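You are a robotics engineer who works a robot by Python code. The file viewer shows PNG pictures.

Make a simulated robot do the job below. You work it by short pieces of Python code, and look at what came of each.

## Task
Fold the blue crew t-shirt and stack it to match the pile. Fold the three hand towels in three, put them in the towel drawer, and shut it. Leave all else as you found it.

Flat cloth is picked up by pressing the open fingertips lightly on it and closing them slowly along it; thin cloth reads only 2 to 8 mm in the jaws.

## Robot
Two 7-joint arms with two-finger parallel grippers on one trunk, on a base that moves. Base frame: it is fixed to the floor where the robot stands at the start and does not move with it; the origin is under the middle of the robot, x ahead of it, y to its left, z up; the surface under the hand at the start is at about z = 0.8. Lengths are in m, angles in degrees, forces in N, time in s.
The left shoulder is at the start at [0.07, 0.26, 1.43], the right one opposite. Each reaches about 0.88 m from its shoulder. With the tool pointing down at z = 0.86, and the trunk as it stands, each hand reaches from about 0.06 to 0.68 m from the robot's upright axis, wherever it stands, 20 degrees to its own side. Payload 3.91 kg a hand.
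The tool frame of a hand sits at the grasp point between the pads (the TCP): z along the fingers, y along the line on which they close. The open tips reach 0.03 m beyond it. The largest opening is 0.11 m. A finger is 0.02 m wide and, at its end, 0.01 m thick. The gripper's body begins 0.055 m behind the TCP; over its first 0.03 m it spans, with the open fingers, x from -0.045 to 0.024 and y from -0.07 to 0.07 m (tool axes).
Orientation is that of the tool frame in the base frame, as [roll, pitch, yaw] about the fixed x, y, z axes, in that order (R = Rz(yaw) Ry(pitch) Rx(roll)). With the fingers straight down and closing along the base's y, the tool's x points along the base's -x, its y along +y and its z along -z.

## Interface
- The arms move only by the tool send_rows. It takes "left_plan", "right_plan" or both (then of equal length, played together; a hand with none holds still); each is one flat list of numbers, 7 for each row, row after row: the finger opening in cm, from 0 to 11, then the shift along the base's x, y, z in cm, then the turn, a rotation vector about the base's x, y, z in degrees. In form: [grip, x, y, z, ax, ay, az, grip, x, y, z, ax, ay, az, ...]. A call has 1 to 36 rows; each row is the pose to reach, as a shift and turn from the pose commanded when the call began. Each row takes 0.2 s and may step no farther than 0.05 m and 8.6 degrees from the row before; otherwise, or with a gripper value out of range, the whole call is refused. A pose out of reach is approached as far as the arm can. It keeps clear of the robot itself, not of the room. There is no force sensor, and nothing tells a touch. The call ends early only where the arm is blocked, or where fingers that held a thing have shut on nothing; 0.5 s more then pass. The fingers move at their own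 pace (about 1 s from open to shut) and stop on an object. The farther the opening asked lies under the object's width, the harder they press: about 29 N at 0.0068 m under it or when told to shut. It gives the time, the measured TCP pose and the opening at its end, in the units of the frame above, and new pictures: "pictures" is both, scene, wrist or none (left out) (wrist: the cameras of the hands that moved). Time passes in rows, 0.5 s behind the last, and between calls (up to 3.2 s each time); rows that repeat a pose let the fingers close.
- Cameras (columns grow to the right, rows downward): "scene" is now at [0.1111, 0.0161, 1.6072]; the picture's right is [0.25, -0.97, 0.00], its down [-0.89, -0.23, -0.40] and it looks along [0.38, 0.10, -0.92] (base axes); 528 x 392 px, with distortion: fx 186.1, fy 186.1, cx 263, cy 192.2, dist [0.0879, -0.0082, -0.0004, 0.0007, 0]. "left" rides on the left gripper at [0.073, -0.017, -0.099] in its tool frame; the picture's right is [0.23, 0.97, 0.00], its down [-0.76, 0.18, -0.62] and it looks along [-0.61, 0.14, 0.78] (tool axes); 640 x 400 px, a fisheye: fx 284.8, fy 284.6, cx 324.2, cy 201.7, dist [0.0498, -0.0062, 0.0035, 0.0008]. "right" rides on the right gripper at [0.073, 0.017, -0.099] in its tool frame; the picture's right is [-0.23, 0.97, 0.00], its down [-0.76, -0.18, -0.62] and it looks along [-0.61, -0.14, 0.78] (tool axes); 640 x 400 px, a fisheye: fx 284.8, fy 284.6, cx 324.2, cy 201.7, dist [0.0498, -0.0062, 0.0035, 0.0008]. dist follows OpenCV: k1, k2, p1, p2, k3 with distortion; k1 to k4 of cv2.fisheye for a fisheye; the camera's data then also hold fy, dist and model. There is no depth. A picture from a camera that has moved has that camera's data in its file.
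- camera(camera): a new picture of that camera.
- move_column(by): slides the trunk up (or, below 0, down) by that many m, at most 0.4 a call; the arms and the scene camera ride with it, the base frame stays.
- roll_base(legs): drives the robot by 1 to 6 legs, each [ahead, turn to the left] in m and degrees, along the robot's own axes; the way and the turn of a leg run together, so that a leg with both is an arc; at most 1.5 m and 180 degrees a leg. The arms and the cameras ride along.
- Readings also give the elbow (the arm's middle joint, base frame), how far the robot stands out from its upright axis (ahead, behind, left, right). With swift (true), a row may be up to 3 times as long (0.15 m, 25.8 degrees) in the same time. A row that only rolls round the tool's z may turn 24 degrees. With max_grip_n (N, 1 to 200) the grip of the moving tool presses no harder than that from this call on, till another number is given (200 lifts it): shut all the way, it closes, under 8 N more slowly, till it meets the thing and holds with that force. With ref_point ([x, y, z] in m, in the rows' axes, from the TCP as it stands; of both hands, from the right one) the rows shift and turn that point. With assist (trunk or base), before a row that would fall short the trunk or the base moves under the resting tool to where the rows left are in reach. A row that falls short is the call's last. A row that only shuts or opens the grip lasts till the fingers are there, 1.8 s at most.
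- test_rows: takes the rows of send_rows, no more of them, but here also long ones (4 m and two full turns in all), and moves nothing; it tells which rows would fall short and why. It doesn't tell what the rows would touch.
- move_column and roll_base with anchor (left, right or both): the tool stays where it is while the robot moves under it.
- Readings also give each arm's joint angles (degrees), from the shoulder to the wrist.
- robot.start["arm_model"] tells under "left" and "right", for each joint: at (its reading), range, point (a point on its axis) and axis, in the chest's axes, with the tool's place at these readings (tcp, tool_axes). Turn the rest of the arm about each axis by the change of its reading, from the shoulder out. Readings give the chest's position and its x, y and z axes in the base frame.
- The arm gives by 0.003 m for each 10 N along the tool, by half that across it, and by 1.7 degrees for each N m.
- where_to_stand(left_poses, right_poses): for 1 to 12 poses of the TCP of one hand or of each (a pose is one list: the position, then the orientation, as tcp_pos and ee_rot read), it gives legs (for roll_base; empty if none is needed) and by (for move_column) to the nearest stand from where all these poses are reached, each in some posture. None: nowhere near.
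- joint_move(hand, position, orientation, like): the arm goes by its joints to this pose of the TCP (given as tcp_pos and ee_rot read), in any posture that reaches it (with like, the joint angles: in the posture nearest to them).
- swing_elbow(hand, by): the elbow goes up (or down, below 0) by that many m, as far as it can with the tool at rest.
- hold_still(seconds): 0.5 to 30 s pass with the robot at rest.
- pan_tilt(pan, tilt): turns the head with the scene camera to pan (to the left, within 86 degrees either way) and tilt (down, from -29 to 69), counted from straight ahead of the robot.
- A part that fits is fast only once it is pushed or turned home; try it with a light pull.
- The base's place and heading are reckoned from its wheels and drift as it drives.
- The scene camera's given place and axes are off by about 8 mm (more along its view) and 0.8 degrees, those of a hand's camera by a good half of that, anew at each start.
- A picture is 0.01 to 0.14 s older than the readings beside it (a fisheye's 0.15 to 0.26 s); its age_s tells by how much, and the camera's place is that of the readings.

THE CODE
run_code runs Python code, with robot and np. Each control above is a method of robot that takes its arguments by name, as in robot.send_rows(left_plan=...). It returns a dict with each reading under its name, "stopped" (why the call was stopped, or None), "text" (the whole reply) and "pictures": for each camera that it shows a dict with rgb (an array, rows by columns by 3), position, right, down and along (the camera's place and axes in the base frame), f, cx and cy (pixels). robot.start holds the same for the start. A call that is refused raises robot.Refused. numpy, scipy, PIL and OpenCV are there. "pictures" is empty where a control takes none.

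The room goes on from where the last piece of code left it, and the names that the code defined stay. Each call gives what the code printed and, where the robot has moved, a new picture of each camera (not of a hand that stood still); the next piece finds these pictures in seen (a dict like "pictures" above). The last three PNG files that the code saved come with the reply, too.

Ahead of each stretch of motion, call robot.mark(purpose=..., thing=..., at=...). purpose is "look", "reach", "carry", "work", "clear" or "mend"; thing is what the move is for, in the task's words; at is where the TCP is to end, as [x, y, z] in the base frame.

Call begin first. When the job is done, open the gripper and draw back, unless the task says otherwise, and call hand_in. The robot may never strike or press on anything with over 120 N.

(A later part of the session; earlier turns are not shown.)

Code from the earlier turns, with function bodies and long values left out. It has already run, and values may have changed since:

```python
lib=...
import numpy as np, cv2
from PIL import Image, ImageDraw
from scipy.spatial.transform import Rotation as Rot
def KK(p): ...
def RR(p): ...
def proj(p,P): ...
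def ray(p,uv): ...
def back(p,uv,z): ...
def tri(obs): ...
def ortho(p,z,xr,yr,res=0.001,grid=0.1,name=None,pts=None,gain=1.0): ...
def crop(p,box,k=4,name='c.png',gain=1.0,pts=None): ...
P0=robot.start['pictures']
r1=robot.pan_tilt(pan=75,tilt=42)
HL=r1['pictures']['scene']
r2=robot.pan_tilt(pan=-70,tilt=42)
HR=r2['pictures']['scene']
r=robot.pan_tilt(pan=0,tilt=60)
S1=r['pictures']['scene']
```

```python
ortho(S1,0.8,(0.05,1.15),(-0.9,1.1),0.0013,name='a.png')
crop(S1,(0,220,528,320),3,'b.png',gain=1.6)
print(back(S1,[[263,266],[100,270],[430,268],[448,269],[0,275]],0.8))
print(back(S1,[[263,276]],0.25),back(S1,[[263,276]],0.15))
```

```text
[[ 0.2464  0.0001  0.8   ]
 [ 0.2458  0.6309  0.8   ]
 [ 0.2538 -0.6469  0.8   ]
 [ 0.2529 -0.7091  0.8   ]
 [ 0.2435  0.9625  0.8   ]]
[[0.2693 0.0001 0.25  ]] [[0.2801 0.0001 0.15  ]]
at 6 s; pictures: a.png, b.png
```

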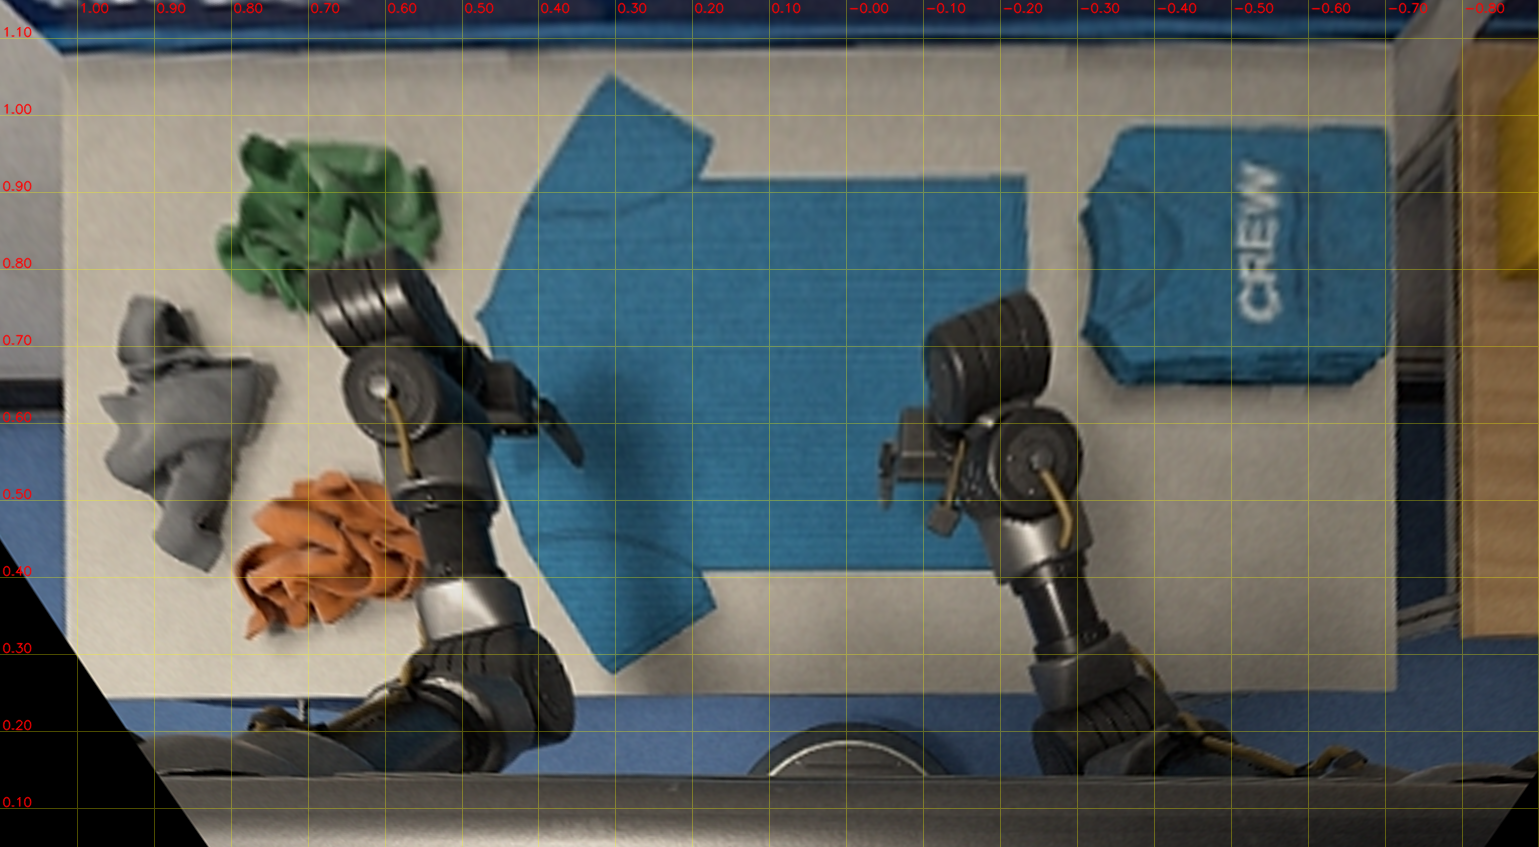

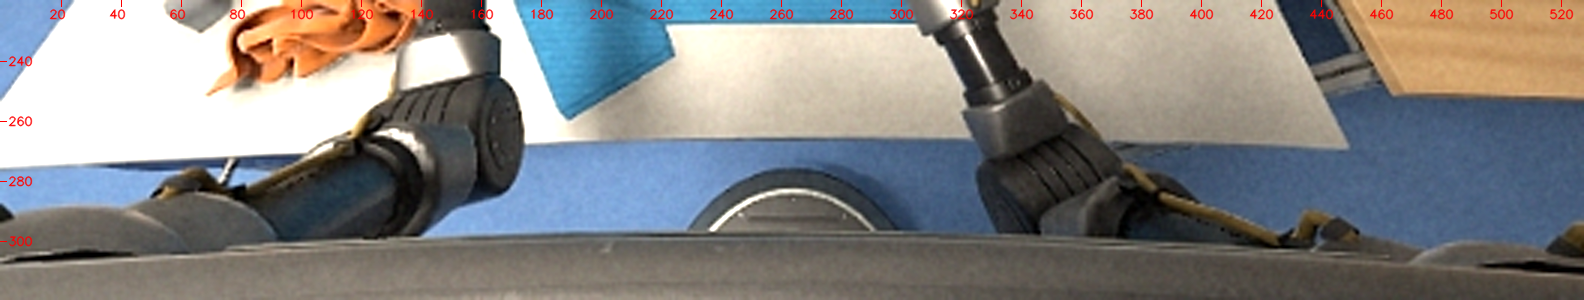

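```python
lib2 = r'''
def Rof(e): return Rot.from_euler('xyz',e,degrees=True)
def down(az,taz=0,t=0):
    a=np.radians(az); x=np.array([np.cos(a),np.sin(a),0]); z=np.array([0,0,-1.]); R=Rot.from_matrix(np.c_[x,np.cross(z,x),z])
    if t:
        b=np.radians(taz); d=np.array([np.cos(b),np.sin(b),0]); R=Rot.from_rotvec(np.cross(z,d)*np.radians(t))*R
    return R
def tipw(p,R,g,d=0.03): # waypoint given by the fingertip centre
    return (np.array(p,float)-R.apply([0,0,d]),R,g)
def W(p,R,g): return (np.array(p,float),R,g)
def tipof(h):
    p,R,g=CMD[h]; return p+R.apply([0,0,0.03])
def sync(r,hands=('left','right')):
    global LAST
    LAST=r
    for h in hands:
        g=CMD[h][2] if h in CMD else 11.0
        CMD[h]=(np.array(r[h+'_tcp_pos'],float),Rof(r[h+'_ee_rot']),g)
def lerp(a,b,t):
    rv=(b[1]*a[1].inv()).as_rotvec()
    return (a[0]+(b[0]-a[0])*t,Rot.from_rotvec(rv*t)*a[1],a[2]+(b[2]-a[2])*t)
def dens(L=None,R=None,step=0.035,ang=7.5,gstep=2.5,ease=True,n=None,smooth=0):
    P={h:[CMD[h]]+list(w) for h,w in (('left',L),('right',R)) if w}
    m=max(len(v) for v in P.values())
    for h in P:
        while len(P[h])<m: P[h].append(P[h][-1])
    c=[]
    for i in range(m-1):
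        c.append(max(1e-6,max(max(np.linalg.norm(v[i+1][0]-v[i][0])/step,np.degrees((v[i+1][1]*v[i][1].inv()).magnitude())/ang,abs(v[i+1][2]-v[i][2])/gstep) for v in P.values())))
    T=np.r_[0,np.cumsum(c)]
    N=n or max(1,int(np.ceil(T[-1]+(1.0 if ease and T[-1]>2 else 0))))
    w=np.ones(N)
    if ease and N>2: w[0]=w[-1]=0.5
    ss=np.cumsum(w)/w.sum()*T[-1]
    def at(v,s):
        s=min(max(s,0),T[-1]); i=min(np.searchsorted(T,s,side='right')-1,m-2); return lerp(v[i],v[i+1],(s-T[i])/c[i])
    out={}
    for h,v in P.items():
        rows=[]
        for s in ss:
            q=at(v,s)
            if smooth:
                k=min(smooth,s,T[-1]-s)
                q=(np.mean([at(v,s+u*k)[0] for u in np.linspace(-1,1,7)],0),q[1],q[2])
            rows.append(q)
        out[h]=rows
    return out
def flat(h,rows,base=None):
    p0,R0,_=base or CMD[h]; o=[]; prev=np.zeros(3)
    for p,R,g in rows:
        rv=(R*R0.inv()).as_rotvec(degrees=True)
        o+=[float(np.clip(g,0,11)),*((p-p0)*100),*rv]
    return [round(float(x),3) for x in o]
def brief(r,hands=('left','right')):
    for h in hands:
        e=np.array(r[h+'_tcp_pos'])-CMD[h][0]
        print(h,'tcp',r[h+'_tcp_pos'],'err_mm',np.round(e*1000,1),'rot',r[h+'_ee_rot'],'aerr %.1f'%np.degrees((Rof(r[h+'_ee_rot'])*CMD[h][1].inv()).magnitude()),'open',r[h+'_opening'],'j',r[h+'_joint angles'],'elb',r[h+'_elbow'])
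    print('t',r['time_s'],'stopped',r['stopped'],'base',r['robot x, y, heading'],'chest z',r['chest position'][2])
def play(D,quiet=False,**kw):
    global LAST
    N=len(next(iter(D.values()))); nch=int(np.ceil(N/36)); sz=int(np.ceil(N/nch))
    for i in range(0,N,sz):
        a={h+'_plan':flat(h,v[i:i+sz]) for h,v in D.items()}
        k=dict(kw)
        if i+sz<N: k.pop('pictures',None)
        r=robot.send_rows(**a,**k); LAST=r
        for h,v in D.items(): CMD[h]=v[i:i+sz][-1]
        bad=r['stopped'] or any(np.linalg.norm(np.array(r[h+'_tcp_pos'])-CMD[h][0])>0.012 for h in D)
        if bad:
            print('!!! STOP/SHORT',r['text']); brief(r,list(D)); sync(r,list(D)); raise RuntimeError('short')
    if not quiet: brief(r,list(D))
    return r
def go(L=None,R=None,step=0.035,ang=7.5,gstep=2.5,n=None,smooth=0,ease=True,**kw):
    return play(dens(L,R,step,ang,gstep,ease,n,smooth),**kw)
def test(L=None,R=None,full=False):
    m=max(len(w) for w in (L,R) if w); a={}
    for h,w in (('left',L),('right',R)):
        if w: a[h+'_plan']=flat(h,list(w)+[w[-1]]*(m-len(w)))
    r=robot.test_rows(**a); print(r['text']); return r
def cam(n): return robot.camera(camera=n)['pictures'][n]
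AM=robot.start['arm_model']
def fk(h,q):
    m=AM[h]; pts=[np.array(x,float) for x in m['point']]; ax=[np.array(x,float)/np.linalg.norm(x) for x in m['axis']]
    R=np.eye(3); t=np.zeros(3); P=[]
    for i in range(7):
        P.append(R@pts[i]+t)
        Ri=Rot.from_rotvec(ax[i]*np.radians(q[i]-m['at'][i])).as_matrix()
        t=R@(pts[i]-Ri@pts[i])+t; R=R@Ri
    return R@np.array(m['tcp'])+t,Rot.from_matrix(R@np.array(m['tool_axes']).T),np.array(P)
from scipy.optimize import least_squares
def ik(h,p,R,q0,chest=(0,0,1.43),head=0,w=0.002):
    B=Rot.from_euler('z',head,degrees=True); pc=B.inv().apply(np.array(p)-np.array(chest)); Rc=B.inv()*R
    rg=np.array(AM[h]['range']); lo=rg[:,0]+2; hi=rg[:,1]-2; q0=np.clip(np.array(q0,float),lo+.1,hi-.1)
    def f(q):
        a,b,_=fk(h,q); return np.r_[(a-pc)*100,(b*Rc.inv()).as_rotvec()*30,(q-q0)*w]
    s=least_squares(f,q0,bounds=(lo,hi)); e=f(s.x)
    return s.x,np.linalg.norm(e[:3])/100,np.degrees(np.linalg.norm(e[3:6])/30),B.apply(fk(h,s.x)[2])+np.array(chest)
'''
open('lib2.py','w').write(lib2); exec(lib2)
CMD={}; sync(r)
for h in CMD: print(h,fk(h,r[h+'_joint angles'])[0],fk(h,r[h+'_joint angles'])[1].as_euler('xyz',degrees=True))
F={'ntip':back(S1,[189,259],.8),'ncor':back(S1,[224,237.5],.8),'narm':back(S1,[221,227],.8),'fhem':back(S1,[302.3,143.4],.8),'ftip':back(S1,[213,127.3],.8),'farm':back(S1,[230.3,144.4],.8),'fneck':back(S1,[172.3,168.7],.8)}
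for k,v in F.items(): print(k,v)
RL=down(90); RR_=down(270)
test([tipw([0.31,0.30,0.84],RL,4.5),tipw([0.31,0.30,0.80],RL,4.5),tipw([0.06,0.30,0.83],RL,0),tipw([0.2,0.30,0.97],RL,0),tipw([0.28,0.30,1.0],RL,0),tipw([0.47,0.30,0.82],down(90,180,20),0)],
     [tipw([0.44,-0.2,0.84],RR_,4.5),tipw([0.44,-0.2,0.80],RR_,4.5),tipw([0.19,-0.2,0.83],RR_,0),tipw([0.24,-0.2,0.88],RR_,0),tipw([0.28,-0.2,0.89],RR_,0),tipw([0.35,-0.2,0.82],down(270,180,20),0)]);
```

```text
left [ 0.5087  0.3702 -0.5171] [179.9622  -0.0387 179.6877]
right [ 0.4462 -0.0993 -0.4847] [-179.9373   -0.0094 -179.9821]
ntip [0.2763 0.3044 0.8   ]
ncor [0.3632 0.1717 0.8   ]
narm [0.4112 0.1906 0.8   ]
fhem [ 0.9258 -0.2317  0.8   ]
ftip [1.0593 0.3105 0.8   ]
farm [0.9186 0.1923 0.8   ]
fneck [0.7386 0.4844 0.8   ]
left hand would fall short: row 3, 4, 5, 6 (row 3: the arm would meet the robot's body; short by 0.115 m and 0.0 degrees; another posture of the arm reaches the last pose; with assist the robot looks for a place from which the rows are in reach)
right hand would fall short: row 1, 2, 3, 4, 5, 6 (row 1: the arm would meet the robot's body; short by 0.107 m and 77.0 degrees; another posture of the arm reaches the last pose; with assist the robot looks for a place from which the rows are in reach)
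at 6 s; pictures: scene
```

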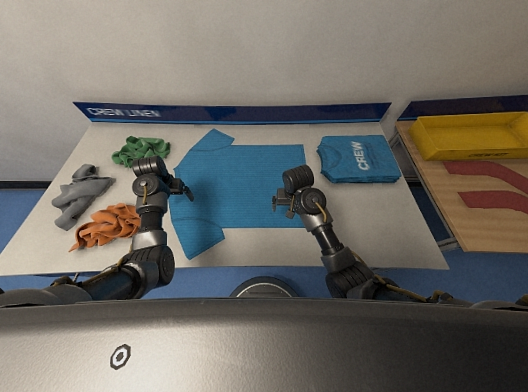

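```python
for az in (90,180,225,270):
    Rr=down(az); print('az',az)
    test(R=[tipw([0.44,-0.2,0.84],Rr,4.5),tipw([0.44,-0.2,0.80],Rr,4.5),tipw([0.3,-0.2,0.83],Rr,0),tipw([0.19,-0.2,0.83],Rr,0),tipw([0.24,-0.2,0.88],Rr,0),tipw([0.28,-0.2,0.89],Rr,0),tipw([0.35,-0.2,0.82],down(az,180,20),0)])
D=dens(R=[tipw([0.44,-0.2,0.84],RR_,4.5)]); test(R=D['right'])
for az in (90,270):
    Rr=down(az); print('L az',az)
    test(L=[tipw([x,0.3,0.83],Rr,4.5) for x in (0.31,0.25,0.2,0.15,0.1,0.05)])
```

```text
az 90
every row is in reach
az 180
right hand would fall short: row 7 (row 7: the arm would meet the robot's body; short by 0.091 m and 17.0 degrees; another posture of the arm reaches the last pose; with assist the robot looks for a place from which the rows are in reach)
az 225
right hand would fall short: row 1 (row 1: the arm would meet the robot's body; short by 0.083 m and 29.0 degrees; another posture of the arm reaches the last pose; with assist the robot looks for a place from which the rows are in reach)
az 270
right hand would fall short: row 1, 2, 3, 4, 5, 6, 7 (row 1: the arm would meet the robot's body; short by 0.107 m and 77.0 degrees; another posture of the arm reaches the last pose; with assist the robot looks for a place from which the rows are in reach)
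right hand would fall short: row 3, 4, 5, 6, 7, 8, 9, 10, 11, 12, 13 (row 3: the arm would meet the robot's body; short by 0.011 m and 7.0 degrees; another posture of the arm reaches the last pose; with assist the robot looks for a place from which the rows are in reach)
L az 90
left hand would fall short: row 5, 6 (row 5: the arm would meet the robot's body; short by 0.05 m and 0.0 degrees; another posture of the arm reaches the last pose; with assist the robot looks for a place from which the rows are in reach)
L az 270
left hand would fall short: row 5, 6 (row 5: the arm would meet the robot's body; short by 0.052 m and 0.0 degrees; another posture of the arm reaches the last pose; with assist the robot looks for a place from which the rows are in reach)
at 6 s; pictures: scene
```

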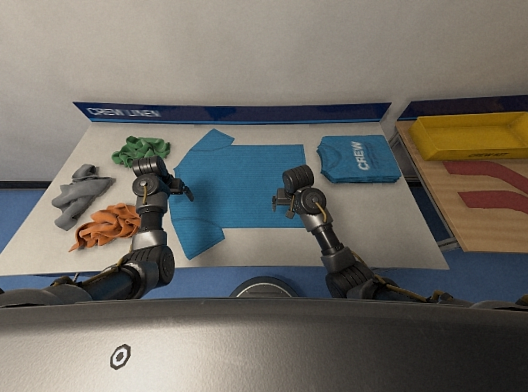

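```python
lib3=r'''
def jac(h,q):
    p,R,_=fk(h,q); J=np.zeros((6,7))
    for i in range(7):
        d=np.array(q,float); d[i]+=0.01; p2,R2,_=fk(h,d); J[:3,i]=(p2-p)/np.radians(.01); J[3:,i]=(R2*R.inv()).as_rotvec()/np.radians(.01)
    return p,R,J
def track(h,q,rows,chest=None,head=None,show=True):
    chest=np.array(LAST['chest position'] if chest is None else chest); head=LAST['robot x, y, heading'][2] if head is None else head
    B=Rot.from_euler('z',head,degrees=True); q=np.array(q,float); out=[]
    rg=np.array(AM[h]['range'])
    for p,R,g in rows:
        pc=B.inv().apply(p-chest); Rc=B.inv()*R
        for it in range(60):
            a,b,J=jac(h,q); e=np.r_[pc-a,(Rc*b.inv()).as_rotvec()]
            if np.linalg.norm(e)<3e-4: break
            dq=J.T@np.linalg.solve(J@J.T+1e-4*np.eye(6),e); dq*=min(1,0.08/np.abs(dq).max())
            q=np.clip(q+np.degrees(dq),rg[:,0],rg[:,1])
        out.append(q.copy())
        if show: print(h,np.round(p,3),'q',np.round(q),'elb',np.round(B.apply(fk(h,q)[2][3])+chest,3),'err %.3f %.1f'%(np.linalg.norm(e[:3]),np.degrees(np.linalg.norm(e[3:]))))
    return out
'''
open('lib3.py','w').write(lib3); exec(lib3)
pathR=lambda az:[tipw([0.44,-0.2,0.84],down(az),4.5),tipw([0.44,-0.2,0.80],down(az),4.5),tipw([0.19,-0.2,0.83],down(az),0),tipw([0.28,-0.2,0.89],down(az),0),tipw([0.35,-0.2,0.82],down(az,180,20),0)]
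pathL=lambda az:[tipw([0.31,0.3,0.84],down(az),4.5),tipw([0.31,0.3,0.80],down(az),4.5),tipw([0.15,0.3,0.83],down(az),0),tipw([0.1,0.3,0.83],down(az),0),tipw([0.06,0.3,0.83],down(az),0),tipw([0.28,0.3,1.0],down(az),0),tipw([0.47,0.3,0.82],down(az,180,20),0)]
for az in (90,270):
    print(az); track('right',LAST['right_joint angles'],pathR(az)); track('left',LAST['left_joint angles'],pathL(az))
print('elbow out')
for h,pa,az in (('right',pathR,270),('left',pathL,90)):
    q0=np.array(LAST[h+'_joint angles']); 
    for j2 in (15,30):
        best=None
        p,R,_=pa(az)[0]
        def f(q):
            a,b,_=fk(h,q); return np.r_[(a-(p-np.array([0,0,1.43])))*100,(b*R.inv()).as_rotvec()*30,(q[1]-j2)*0.1]
        s=least_squares(f,track(h,q0,pa(az)[:1],show=False)[0]); print(j2); track(h,s.x,pa(az))
```

```text
90
right [ 0.44 -0.2   0.87] q [  7.   1. -20.  90.  32. -97.  77.] elb [ 0.144 -0.26   1.058] err 0.000 0.0
right [ 0.44 -0.2   0.83] q [  6.  -2. -14.  82.  31. -89.  74.] elb [ 0.142 -0.237  1.058] err 0.000 0.0
right [ 0.19 -0.2   0.86] q [-23.  20. -42. 119.  40. -89.  96.] elb [-0.049 -0.373  1.087] err 0.000 0.0
right [ 0.28 -0.2   0.92] q [  -9.   20.  -40.  123.   37. -106.   97.] elb [ 0.039 -0.372  1.068] err 0.000 0.0
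right [ 0.36  -0.2    0.848] q [   6.    4.  -24.   85.   38. -112.   75.] elb [ 0.137 -0.272  1.056] err 0.000 0.0
left [0.31 0.3  0.87] q [-12. -10.  24. 111. -32. -97. -83.] elb [0.022 0.21  1.057] err 0.000 0.0
left [0.31 0.3  0.83] q [-13.  -4.  18. 103. -32. -89. -77.] elb [0.015 0.244 1.055] err 0.000 0.0
left [0.15 0.3  0.86] q [-32. -21.  36. 122. -37. -84. -93.] elb [-0.098  0.145  1.11 ] err 0.000 0.0
left [0.1  0.3  0.86] q [-35. -23.  45. 123. -55. -77. -84.] elb [-0.118  0.133  1.126] err 0.001 0.1
left [0.06 0.3  0.86] q [-42. -23.  43. 123. -51. -71. -86.] elb [-0.152  0.132  1.15 ] err 0.000 0.0
left [0.28 0.3  1.03] q [  30.  -23.   88.  144.  -65. -115. -119.] elb [0.252 0.14  1.119] err 0.150 21.3
left [0.48  0.3   0.848] q [ 31.   6.  16.  43. -68. -99. -37.] elb [0.29  0.306 1.124] err 0.000 0.0
270
right [ 0.44 -0.2   0.87] q [  6.  -4.   2.  90. -36. -97. -56.] elb [ 0.142 -0.236  1.058] err 0.000 0.0
right [ 0.44 -0.2   0.83] q [  7.   0.  -4.  82. -34. -88. -53.] elb [ 0.147 -0.261  1.058] err 0.000 0.0
right [ 0.19 -0.2   0.86] q [-30.   5.  -7. 119. -39. -89. -43.] elb [-0.092 -0.289  1.088] err 0.000 0.0
right [ 0.28 -0.2   0.92] q [ -18.  -11.    6.  123.  -34. -106.  -66.] elb [-0.018 -0.189  1.067] err 0.000 0.0
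right [ 0.36  -0.2    0.848] q [   4.   -8.    7.   86.  -30. -112.  -65.] elb [ 0.123 -0.209  1.058] err 0.000 0.0
left [0.31 0.3  0.87] q [-14.   7.  -8. 110.  40. -98.  61.] elb [0.012 0.302 1.057] err 0.000 0.0
left [0.31 0.3  0.83] q [-13.  -0.  -1. 102.  39. -89.  52.] elb [0.017 0.258 1.054] err 0.000 0.0
left [0.15 0.3  0.86] q [-36. -10.   7. 122.  39. -84.  39.] elb [-0.122  0.196  1.109] err 0.000 0.0
left [0.1  0.3  0.86] q [-31. -23.  33. 125.  34. -79.  12.] elb [-0.092  0.128  1.113] err 0.075 9.3
left [0.06 0.3  0.86] q [-15. -23.  54. 128.  70. -80. -43.] elb [-0.005  0.135  1.079] err 0.159 17.3
left [0.28 0.3  1.03] q [ -12.   16.   -8.  141.   22. -115.   84.] elb [0.024 0.361 1.067] err 0.045 13.7
left [0.48  0.3   0.848] q [  23.    3.   -4.   60.   21. -104.   70.] elb [0.246 0.279 1.094] err 0.000 0.0
elbow out
15
right [ 0.44 -0.2   0.87] q [  15.    3.  -34.   80.   84. -101. -141.] elb [ 0.194 -0.262  1.071] err 0.000 0.0
right [ 0.44 -0.2   0.83] q [  12.  -10.  -11.   74.   70.  -82. -148.] elb [ 0.175 -0.19   1.072] err 0.000 0.0
right [ 0.19 -0.2   0.86] q [  -8.   25.  -67.  117.   84.  -92. -105.] elb [ 0.03  -0.396  1.077] err 0.000 0.0
right [ 0.28 -0.2   0.92] q [   9.   30.  -71.  121.   74. -109.  -90.] elb [ 0.135 -0.423  1.093] err 0.000 0.0
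right [ 0.36  -0.2    0.848] q [  10.    7.  -35.   82.   60. -115. -118.] elb [ 0.161 -0.289  1.063] err 0.003 0.8
30
right [ 0.44 -0.2   0.87] q [  15.    3.  -34.   80.   84. -101. -141.] elb [ 0.194 -0.262  1.071] err 0.000 0.0
right [ 0.44 -0.2   0.83] q [  12.  -10.  -11.   74.   70.  -82. -148.] elb [ 0.175 -0.19   1.072] err 0.000 0.0
right [ 0.19 -0.2   0.86] q [  -8.   25.  -67.  117.   84.  -92. -105.] elb [ 0.03  -0.396  1.077] err 0.000 0.0
right [ 0.28 -0.2   0.92] q [   9.   30.  -71.  121.   74. -109.  -90.] elb [ 0.135 -0.423  1.093] err 0.000 0.0
right [ 0.36  -0.2    0.848] q [  10.    7.  -35.   82.   60. -115. -118.] elb [ 0.161 -0.289  1.063] err 0.003 0.8
15
left [0.31 0.3  0.87] q [  -9.   15.  -23.  108.   70. -101. -134.] elb [0.044 0.346 1.061] err 0.000 0.0
left [0.31 0.3  0.83] q [  -9.    1.   -8.   99.   70.  -90. -152.] elb [0.044 0.263 1.051] err 0.000 0.0
left [0.15 0.3  0.86] q [ -32.   -3.   -4.  120.   75.  -85. -164.] elb [-0.103  0.236  1.093] err 0.000 0.0
left [0.1  0.3  0.86] q [ -31.  -23.   32.  125.   39.  -79. -172.] elb [-0.087  0.128  1.111] err 0.076 9.1
left [0.06 0.3  0.86] q [  18.  -23.  111.  127.   49.  -94. -172.] elb [0.174 0.139 1.085] err 0.133 77.9
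left [0.28 0.3  1.03] q [   1.  -23.   42.  142.  -34. -115. -108.] elb [0.097 0.131 1.074] err 0.060 15.1
left [0.48  0.3   0.848] q [  25.    2.   14.   56.  -39. -103.  -64.] elb [0.257 0.283 1.1  ] err 0.000 0.0
30
left [0.31 0.3  0.87] q [  -5.   19.  -32.  106.   84. -104. -140.] elb [0.065 0.369 1.066] err 0.000 0.0
left [0.31 0.3  0.83] q [  -6.    1.   -9.   97.   83.  -90. -164.] elb [0.059 0.264 1.051] err 0.000 0.0
left [0.15 0.3  0.86] q [ -31.   -1.   -7.  120.   84.  -85. -169.] elb [-0.096  0.249  1.089] err 0.000 0.0
left [0.1  0.3  0.86] q [ -31.  -23.   32.  125.   39.  -79. -172.] elb [-0.087  0.128  1.111] err 0.076 9.1
left [0.06 0.3  0.86] q [  18.  -23.  111.  127.   49.  -94. -172.] elb [0.174 0.139 1.085] err 0.133 77.9
left [0.28 0.3  1.03] q [   1.  -23.   42.  142.  -34. -115. -108.] elb [0.097 0.131 1.074] err 0.060 15.1
left [0.48  0.3   0.848] q [  25.    2.   14.   56.  -39. -103.  -64.] elb [0.257 0.283 1.1  ] err 0.000 0.0
at 6 s; pictures: none, as the robot has not moved
```

```python
def T1(h,w):
    r=robot.test_rows(**{h+'_plan':flat(h,w)}); return r['text'][:150]
for az in (90,270):
  for xe,ye in ((0.09,0.25),(0.09,0.20),(0.06,0.2),(0.12,0.25),(0.12,0.28)):
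    R_=down(az); xf=xe+0.215
    w=[tipw([0.31,0.3,0.84],R_,4.5),tipw([0.31,0.3,0.80],R_,4.5),tipw([xe,ye,0.825],R_,0),tipw([xe+0.1,ye,0.94],R_,0),tipw([xf,ye,0.99],R_,0),tipw([xf+0.1,ye,0.93],R_,0),tipw([xf+0.2,ye,0.82],down(az,180,10),0)]
    print('L',az,xe,ye,T1('left',w))
for az in (90,):
  for xe,ye in ((0.22,-0.25),(0.22,-0.30)):
    R_=down(az); xf=xe+0.085
    w=[tipw([0.44,-0.2,0.84],R_,4.5),tipw([0.44,-0.2,0.80],R_,4.5),tipw([xe,ye,0.825],R_,0),tipw([xf,ye,0.88],R_,0),tipw([xf+0.08,ye,0.82],down(az,180,15),0)]
    print('R',az,xe,ye,T1('right',w))
```

```text
L 90 0.09 0.25 left hand would fall short: row 5, 6, 7 (row 5: joint 5, 6 at its end (1 is at the shoulder); short by 0.039 m and 0.0 degrees; another posture of the
L 90 0.09 0.2 left hand would fall short: row 5, 6, 7 (row 5: the arm would meet the robot's body; short by 0.071 m and 0.0 degrees; another posture of the arm reac
L 90 0.06 0.2 left hand would fall short: row 5, 6, 7 (row 5: the arm would meet the robot's body; short by 0.057 m and 0.0 degrees; another posture of the arm reac
L 90 0.12 0.25 left hand would fall short: row 5, 6, 7 (row 5: joint 5, 6 at its end (1 is at the shoulder); short by 0.065 m and 1.0 degrees; another posture of the
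L 90 0.12 0.28 left hand would fall short: row 3, 5, 6, 7 (row 3: the arm would meet the robot's body; short by 0.036 m and 0.0 degrees; another posture of the arm r
L 270 0.09 0.25 left hand would fall short: row 5, 6, 7 (row 5: joint 5, 6 at its end (1 is at the shoulder); short by 0.039 m and 0.0 degrees; another posture of the
L 270 0.09 0.2 left hand would fall short: row 5, 6, 7 (row 5: joint 5, 6 at its end (1 is at the shoulder); short by 0.047 m and 0.0 degrees; another posture of the
L 270 0.06 0.2 left hand would fall short: row 4, 5, 6, 7 (row 4: the arm would meet the robot's body; short by 0.118 m and 0.0 degrees; another posture of the arm r
L 270 0.12 0.25 left hand would fall short: row 5, 6, 7 (row 5: joint 5, 6 at its end (1 is at the shoulder); short by 0.065 m and 1.0 degrees; another posture of the
L 270 0.12 0.28 left hand would fall short: row 3, 5, 6, 7 (row 3: the arm would meet the robot's body; short by 0.035 m and 0.0 degrees; another posture of the arm r
R 90 0.22 -0.25 every row is in reach
R 90 0.22 -0.3 every row is in reach
at 6 s; pictures: scene
```

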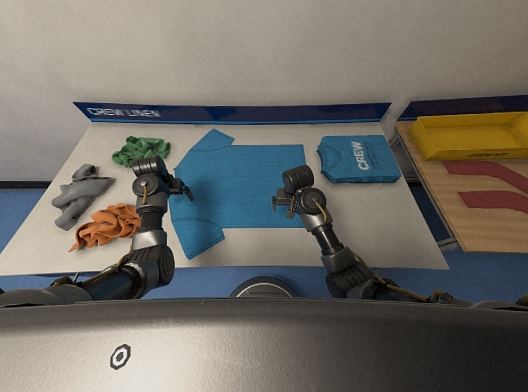

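```python
robot.mark(purpose="reach",thing="blue crew t-shirt",at=[0.31,0.30,0.87])
r=go([tipw([0.312,0.30,0.84],down(90),4.0)],[tipw([0.44,-0.205,0.84],down(90),4.0)],pictures='both')
A1=r['pictures']
ortho(A1['left'],0.802,(0.15,0.55),(0.05,0.5),0.0005,grid=0.05,name='a.png')
ortho(A1['right'],0.802,(0.25,0.65),(-0.45,0.0),0.0005,grid=0.05,name='b.png')
```

```text
left tcp [0.3117, 0.2997, 0.8704] err_mm [-0.3 -0.3  0.4] rot [179.9, -0.1, 89.7] aerr 0.3 open 0.04 j [-11.5, -9.4, 23.5, 110.5, -32.5, -97.2, -82.9] elb [0.023, 0.211, 1.057]
right tcp [0.4395, -0.2054, 0.8701] err_mm [-0.5 -0.4  0.1] rot [-179.9, -0.2, 89.7] aerr 0.4 open 0.04 j [6.6, 1.6, -18.8, 90.2, 33.0, -97.1, 76.0] elb [0.143, -0.261, 1.057]
t 9.5 stopped None base [0.0029, 0.0008, -0.1] chest z 1.4299
at 10 s; pictures: scene, right, left, a.png, b.png
```

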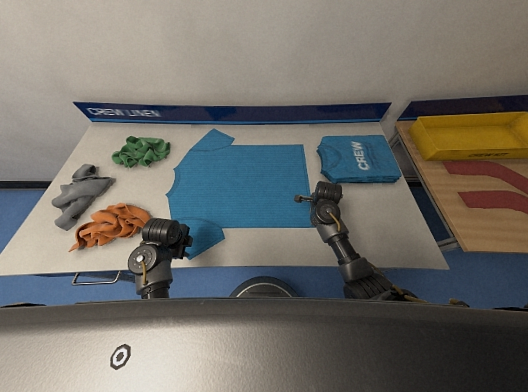

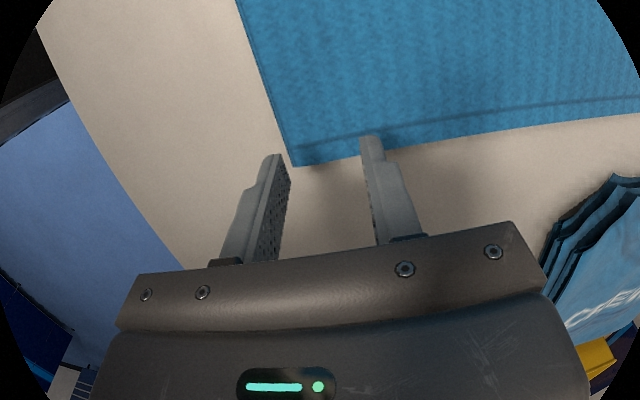

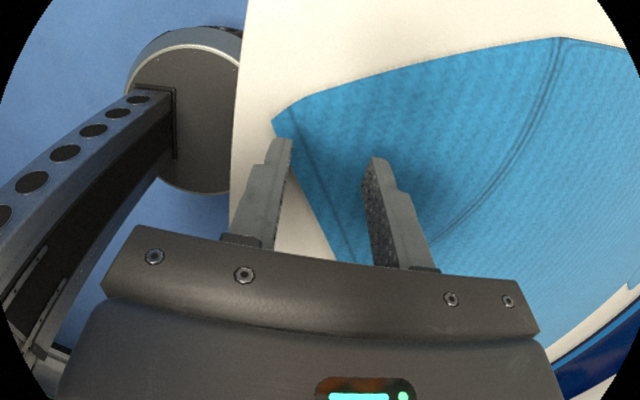

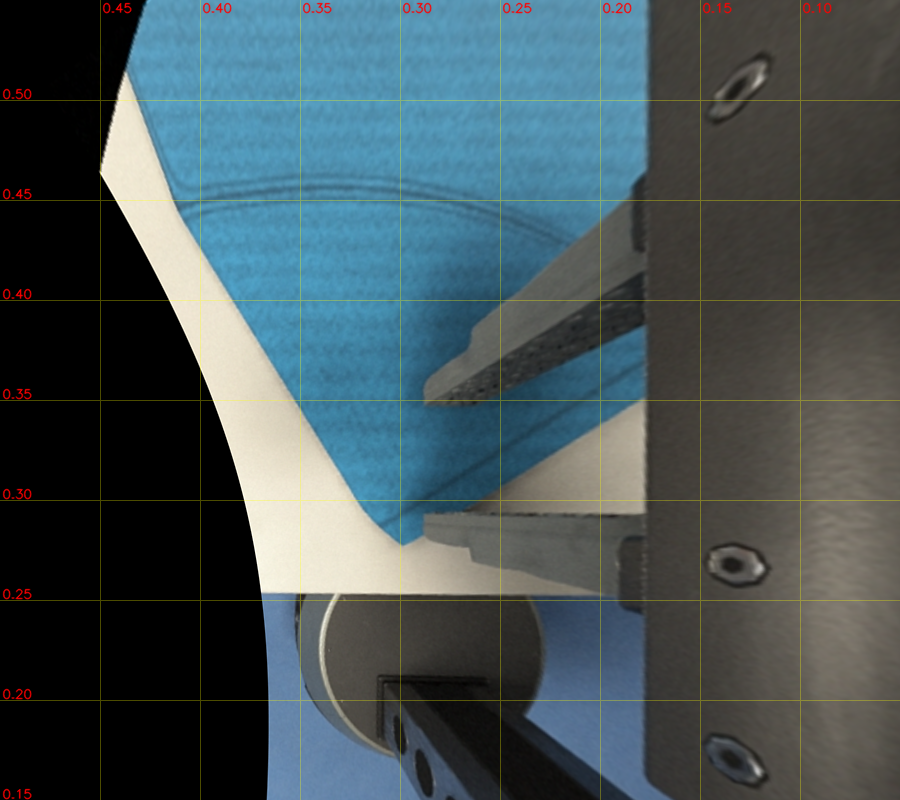

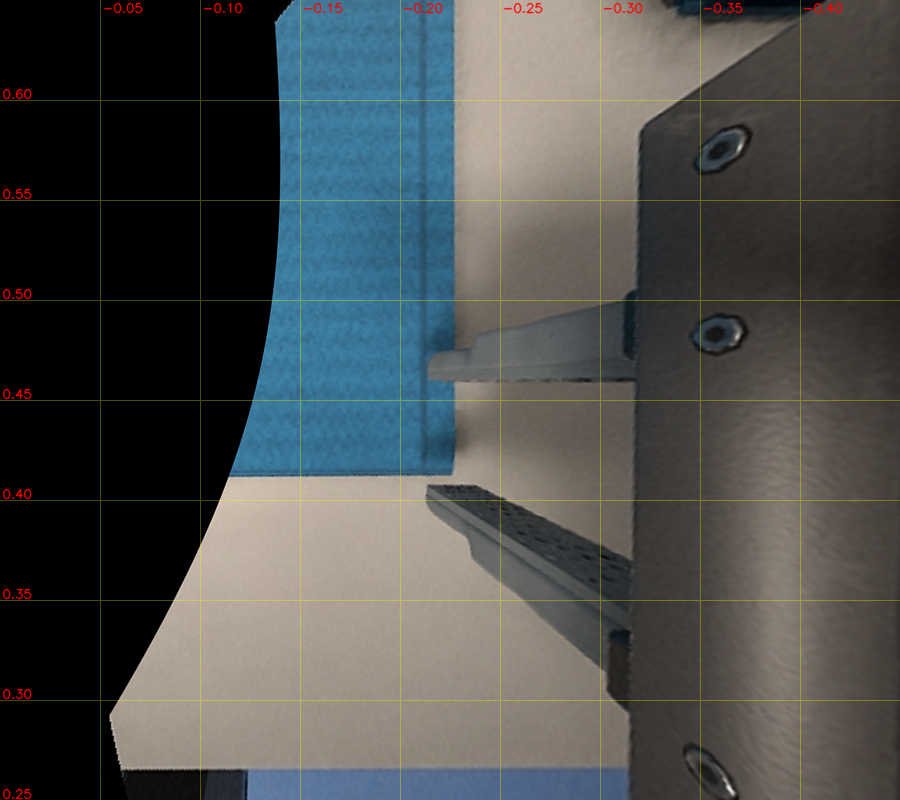

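```python
def tips_px(r,h,p=None):
    p=p or r['pictures'][h]; R=Rof(r[h+'_ee_rot']); t=np.array(r[h+'_tcp_pos']); g=r[h+'_opening']/2
    return proj(p,t+R.apply([[0.01,g,0.03],[-0.01,g,0.03],[0.01,-g,0.03],[-0.01,-g,0.03]]))
rA1=r
ims=[]
for h in ('left','right'):
    row=[]
    for rr in (robot.start,rA1):
        q=tips_px(rr,h); print(h,q.round(1).tolist())
        for i in (0,2):
            c=q[i].astype(int); row.append(crop(rr['pictures'][h],(c[0]-25,c[1]-15,c[0]+25,c[1]+45),8,None,1.2,pts=q))
    ims.append(np.hstack(row))
Image.fromarray(np.vstack(ims)).save('a.png')
```

```text
left [[425.3, 164.7], [411.4, 192.8], [222.0, 122.1], [220.6, 155.7]]
left [[365.4, 150.8], [354.5, 181.5], [289.3, 134.8], [283.3, 167.7]]
right [[426.4, 123.4], [427.8, 157.4], [220.7, 166.3], [235.0, 194.7]]
right [[358.0, 137.4], [364.1, 170.4], [281.0, 153.5], [292.2, 184.3]]
at 10 s; pictures: a.png
```

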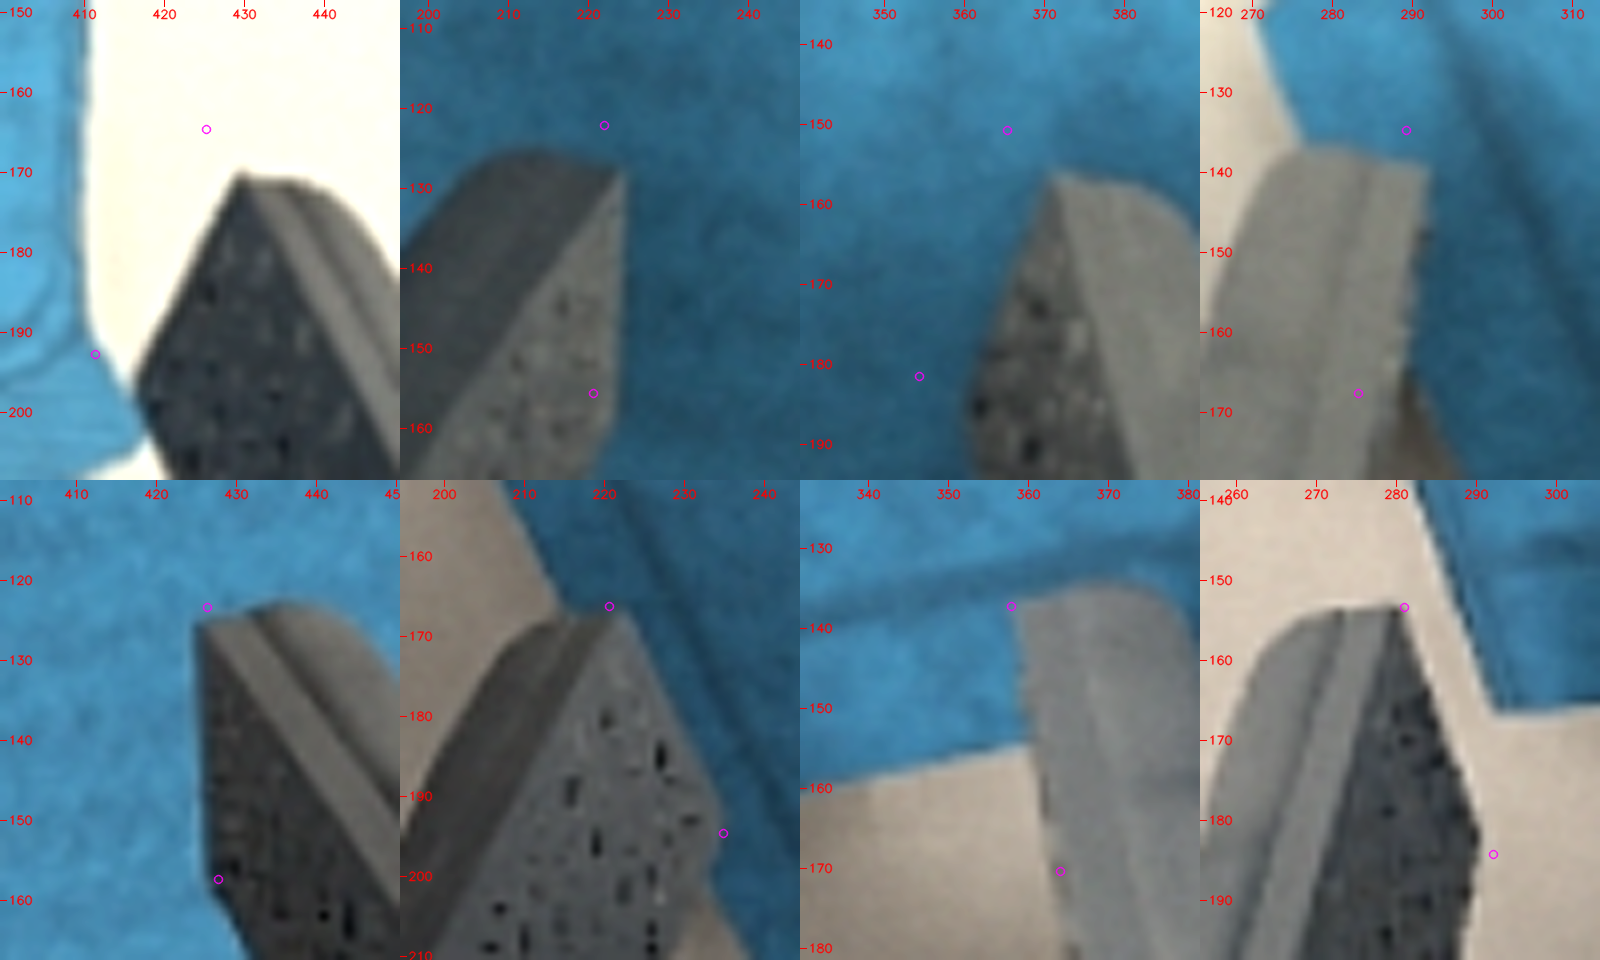

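```python
r=go([tipw([0.310,0.298,0.812],down(90),4.0)],[tipw([0.44,-0.205,0.812],down(90),4.0)],step=0.015,pictures='both'); rA2=r
A2={h:cam(h) for h in ('left','right')}
def match(p1,p2,z,pts,half=0.02,res=0.0004,search=0.012):
    out=[]
    for x,y in pts:
        a=ortho(p1,z,(x-half,x+half),(y-half,y+half),res,grid=0); b=ortho(p2,z,(x-half-search,x+half+search),(y-half-search,y+half+search),res,grid=0)
        if (a.sum(2)==0).any() or (b.sum(2)==0).mean()>0.05: continue
        f=lambda im:(lambda g:cv2.GaussianBlur(g,(0,0),1.5)-cv2.GaussianBlur(g,(0,0),10))(np.log(im.astype(np.float32).sum(2)+10))
        m=cv2.matchTemplate(f(b),f(a),cv2.TM_CCOEFF_NORMED); _,s,_,(c,rw)=cv2.minMaxLoc(m)
        if 0<c<m.shape[1]-1 and 0<rw<m.shape[0]-1:
            dc=0.5*(m[rw,c-1]-m[rw,c+1])/(m[rw,c-1]-2*m[rw,c]+m[rw,c+1]); dr=0.5*(m[rw-1,c]-m[rw+1,c])/(m[rw-1,c]-2*m[rw,c]+m[rw+1,c])
            x2=x+search-(rw+dr)*res; y2=y+search-(c+dc)*res
            out.append((s,proj(p1,[x,y,z]),proj(p2,[x2,y2,z]),(x,y),(x2-x,y2-y)))
    return out
for h,pts in (('left',[(0.43,0.39),(0.455,0.405),(0.45,0.35),(0.46,0.30),(0.40,0.35),(0.38,0.33),(0.5,0.35),(0.5,0.4),(0.55,0.35)]),('right',[(0.5,-0.17),(0.55,-0.17),(0.44,-0.165),(0.47,-0.165),(0.52,-0.2),(0.58,-0.2)])):
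    for s,u1,u2,xy,d in match(A1[h],A2[h],0.802,pts):
        X,e=tri([(A1[h],u1),(A2[h],u2)]); print(h,'%.2f'%s,xy,np.round(d,4),X,e)
print('wide baselines')
for h,pts in (('left',[(0.455,0.405),(0.47,0.36),(0.5,0.35),(0.5,0.4)]),('right',[(0.5,-0.17),(0.44,-0.165),(0.47,-0.165),(0.44,-0.2)])):
    for s,u1,u2,xy,d in match(P0[h],A1[h],0.802,pts):
        X,e=tri([(P0[h],u1),(A1[h],u2)]); print(h,'%.2f'%s,xy,np.round(d,4),X,e)
```

```text
left tcp [0.3097, 0.2979, 0.8418] err_mm [-0.3 -0.1 -0.2] rot [180.0, -0.1, 89.9] aerr 0.1 open 0.04 j [-12.8, -5.4, 19.2, 105.2, -32.2, -91.6, -77.9] elb [0.015, 0.235, 1.055]
right tcp [0.4399, -0.2056, 0.8421] err_mm [-0.1 -0.6  0.1] rot [-179.9, -0.2, 89.8] aerr 0.3 open 0.04 j [6.3, -1.2, -15.0, 84.7, 31.8, -91.2, 73.4] elb [0.141, -0.244, 1.057]
t 10.4 stopped None base [0.0029, 0.0008, -0.1] chest z 1.43
left 0.91 (0.43, 0.39) [-0.0016  0.0018] [0.434  0.3916 0.7965] [[0.2, -1.6], [-0.4, 1.8]]
left 0.95 (0.45, 0.35) [-0.001   0.0021] [0.4546 0.3503 0.7969] [[0.6, -1.2], [-0.8, 1.3]]
left 0.95 (0.46, 0.3) [-0.0003  0.0025] [0.4649 0.2991 0.7974] [[1.0, -1.0], [-1.1, 1.1]]
left 0.83 (0.4, 0.35) [-0.0006  0.0015] [0.4048 0.3497 0.7946] [[0.7, -0.9], [-0.8, 1.0]]
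left 0.90 (0.38, 0.33) [-0.0002  0.0015] [0.3853 0.3282 0.7923] [[0.9, -0.6], [-1.0, 0.7]]
left 0.91 (0.5, 0.35) [-0.0012  0.0029] [0.5024 0.3511 0.7998] [[0.7, -1.6], [-0.8, 1.7]]
right 0.93 (0.5, -0.17) [-0.0002 -0.0003] [ 0.5038 -0.1736  0.7881] [[0.4, 0.7], [-0.5, -0.8]]
right 0.92 (0.55, -0.17) [-0.0002 -0.0001] [ 0.5544 -0.1719  0.7945] [[0.4, 0.3], [-0.4, -0.4]]
right 0.95 (0.44, -0.165) [ 0.0001 -0.0005] [ 0.438  -0.169   0.7847] [[0.0, 0.9], [-0.0, -1.1]]
right 0.93 (0.47, -0.165) [-0.     -0.0004] [ 0.4719 -0.1705  0.7776] [[0.4, 1.0], [-0.5, -1.1]]
right 0.94 (0.52, -0.2) [-0.0001 -0.    ] [ 0.5229 -0.2032  0.7948] [[0.3, 0.4], [-0.3, -0.5]]
right 0.94 (0.58, -0.2) [-0.0001  0.0001] [ 0.5837 -0.2021  0.7973] [[0.3, 0.2], [-0.3, -0.2]]
wide baselines
left 0.88 (0.455, 0.405) [ 0.0013 -0.0068] [0.4543 0.401  0.8052] [[-4.2, -1.8], [2.7, -3.5]]
left 0.96 (0.47, 0.36) [ 0.0012 -0.0078] [0.4689 0.3562 0.805 ] [[-4.9, -2.0], [2.9, -3.9]]
left 0.91 (0.5, 0.35) [ 0.0011 -0.0081] [0.4984 0.3462 0.8049] [[-4.9, -1.9], [2.9, -3.7]]
left 0.91 (0.5, 0.4) [ 0.0015 -0.0082] [0.498  0.3951 0.8061] [[-4.7, -2.1], [3.3, -3.6]]
right 0.84 (0.5, -0.17) [-0.0011 -0.0028] [ 0.4996 -0.1715  0.8016] [[-1.5, -0.2], [0.8, -2.4]]
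right 0.90 (0.44, -0.165) [-0.0013 -0.0023] [ 0.4393 -0.1659  0.8031] [[-1.4, -0.0], [0.3, -2.2]]
right 0.84 (0.47, -0.165) [-0.0013 -0.0025] [ 0.4692 -0.1661  0.8028] [[-1.5, -0.1], [0.5, -2.3]]
right 0.86 (0.44, -0.2) [-0.0015 -0.0025] [ 0.4391 -0.2001  0.8045] [[-1.3, 0.3], [0.0, -2.0]]
at 10 s; pictures: scene, right, left
```

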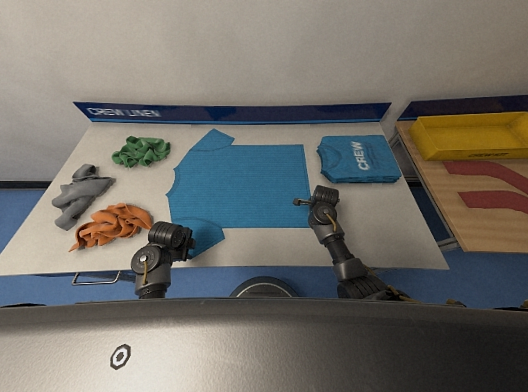

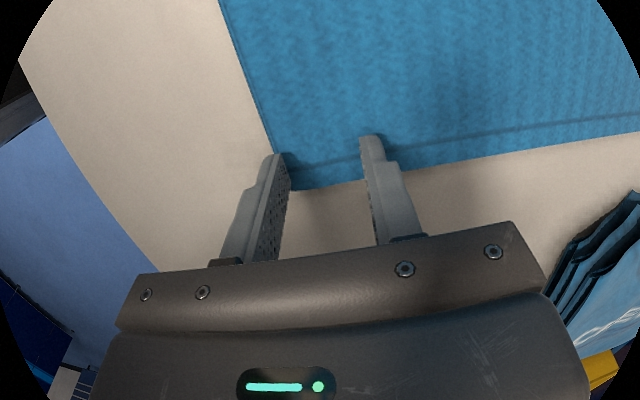

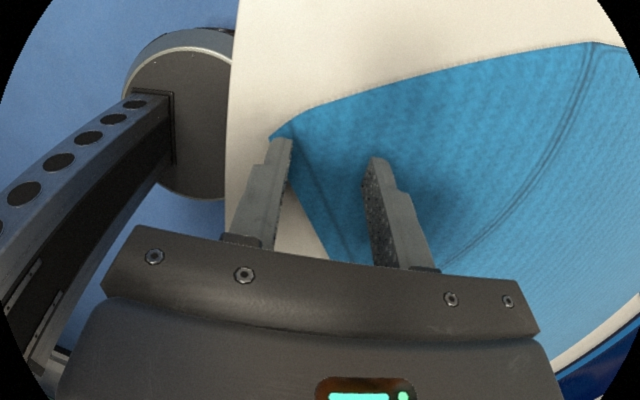

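```python
S2=cam('scene')
def corr(p,c):
    q=dict(p); R=RR(p); q['position']=np.array(p['position'])+R.T@c[:3]
    R2=Rot.from_rotvec(c[3:]).as_matrix()@R
    q['right'],q['down'],q['along']=R2; return q
tipobs={'left':[(robot.start,0,(429.5,170)),(robot.start,1,(416,197.5)),(robot.start,2,(224.6,127.6)),(robot.start,3,(223.3,160)),(rA1,0,(371,155.8)),(rA1,1,(360,186)),(rA1,2,(292.4,139.3))],
 'right':[(robot.start,0,(424.6,125.3)),(robot.start,1,(426,158)),(robot.start,2,(222.3,167)),(robot.start,3,(235,193.5)),(rA1,0,(358,137.2)),(rA1,2,(280,153.6)),(rA1,3,(290.3,182.5))]}
pairs=[]
for h,pts in (('left',[(0.455,0.40),(0.47,0.36),(0.5,0.35),(0.5,0.39),(0.47,0.30),(0.48,0.26),(0.53,0.37),(0.47,0.22),(0.55,0.39)]),('right',[(0.5,-0.18),(0.44,-0.175),(0.47,-0.175),(0.48,-0.2),(0.5,-0.195)])):
    for s,u1,u2,xy,d in match(P0[h],A2[h],0.802,pts):
        print(h,'%.2f'%s,xy,np.round(d,4))
        if s>0.7: pairs.append([(h,P0[h],u1),(h,A2[h],u2)])
# outline points of the shirt in each view
def outline(p,z=0.802):
    im=p['rgb'].astype(np.float32); k=4
    b=cv2.resize((im[...,2]-im[...,0])/(im.sum(2)+20),None,fx=k,fy=k,interpolation=cv2.INTER_CUBIC)
    return b
crop(S2,(160,115,320,270),8,'a.png')
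ortho(A2['left'],0.802,(0.2,1.1),(-0.3,0.55),0.001,name='b.png')
ortho(A2['right'],0.802,(0.2,1.1),(-0.7,0.0),0.001,name='c.png')
```

```text
left 0.81 (0.455, 0.4) [-0.0002 -0.0045]
left 0.94 (0.47, 0.36) [ 0.0002 -0.0052]
left 0.90 (0.5, 0.35) [-0.     -0.0051]
left 0.91 (0.47, 0.3) [ 0.0007 -0.0051]
left 0.87 (0.48, 0.26) [ 0.0012 -0.0053]
right 0.80 (0.5, -0.18) [-0.0013 -0.0029]
right 0.84 (0.44, -0.175) [-0.0012 -0.0027]
right 0.78 (0.47, -0.175) [-0.0013 -0.0028]
right 0.78 (0.5, -0.195) [-0.001  -0.0031]
at 10 s; pictures: a.png, b.png, c.png
```

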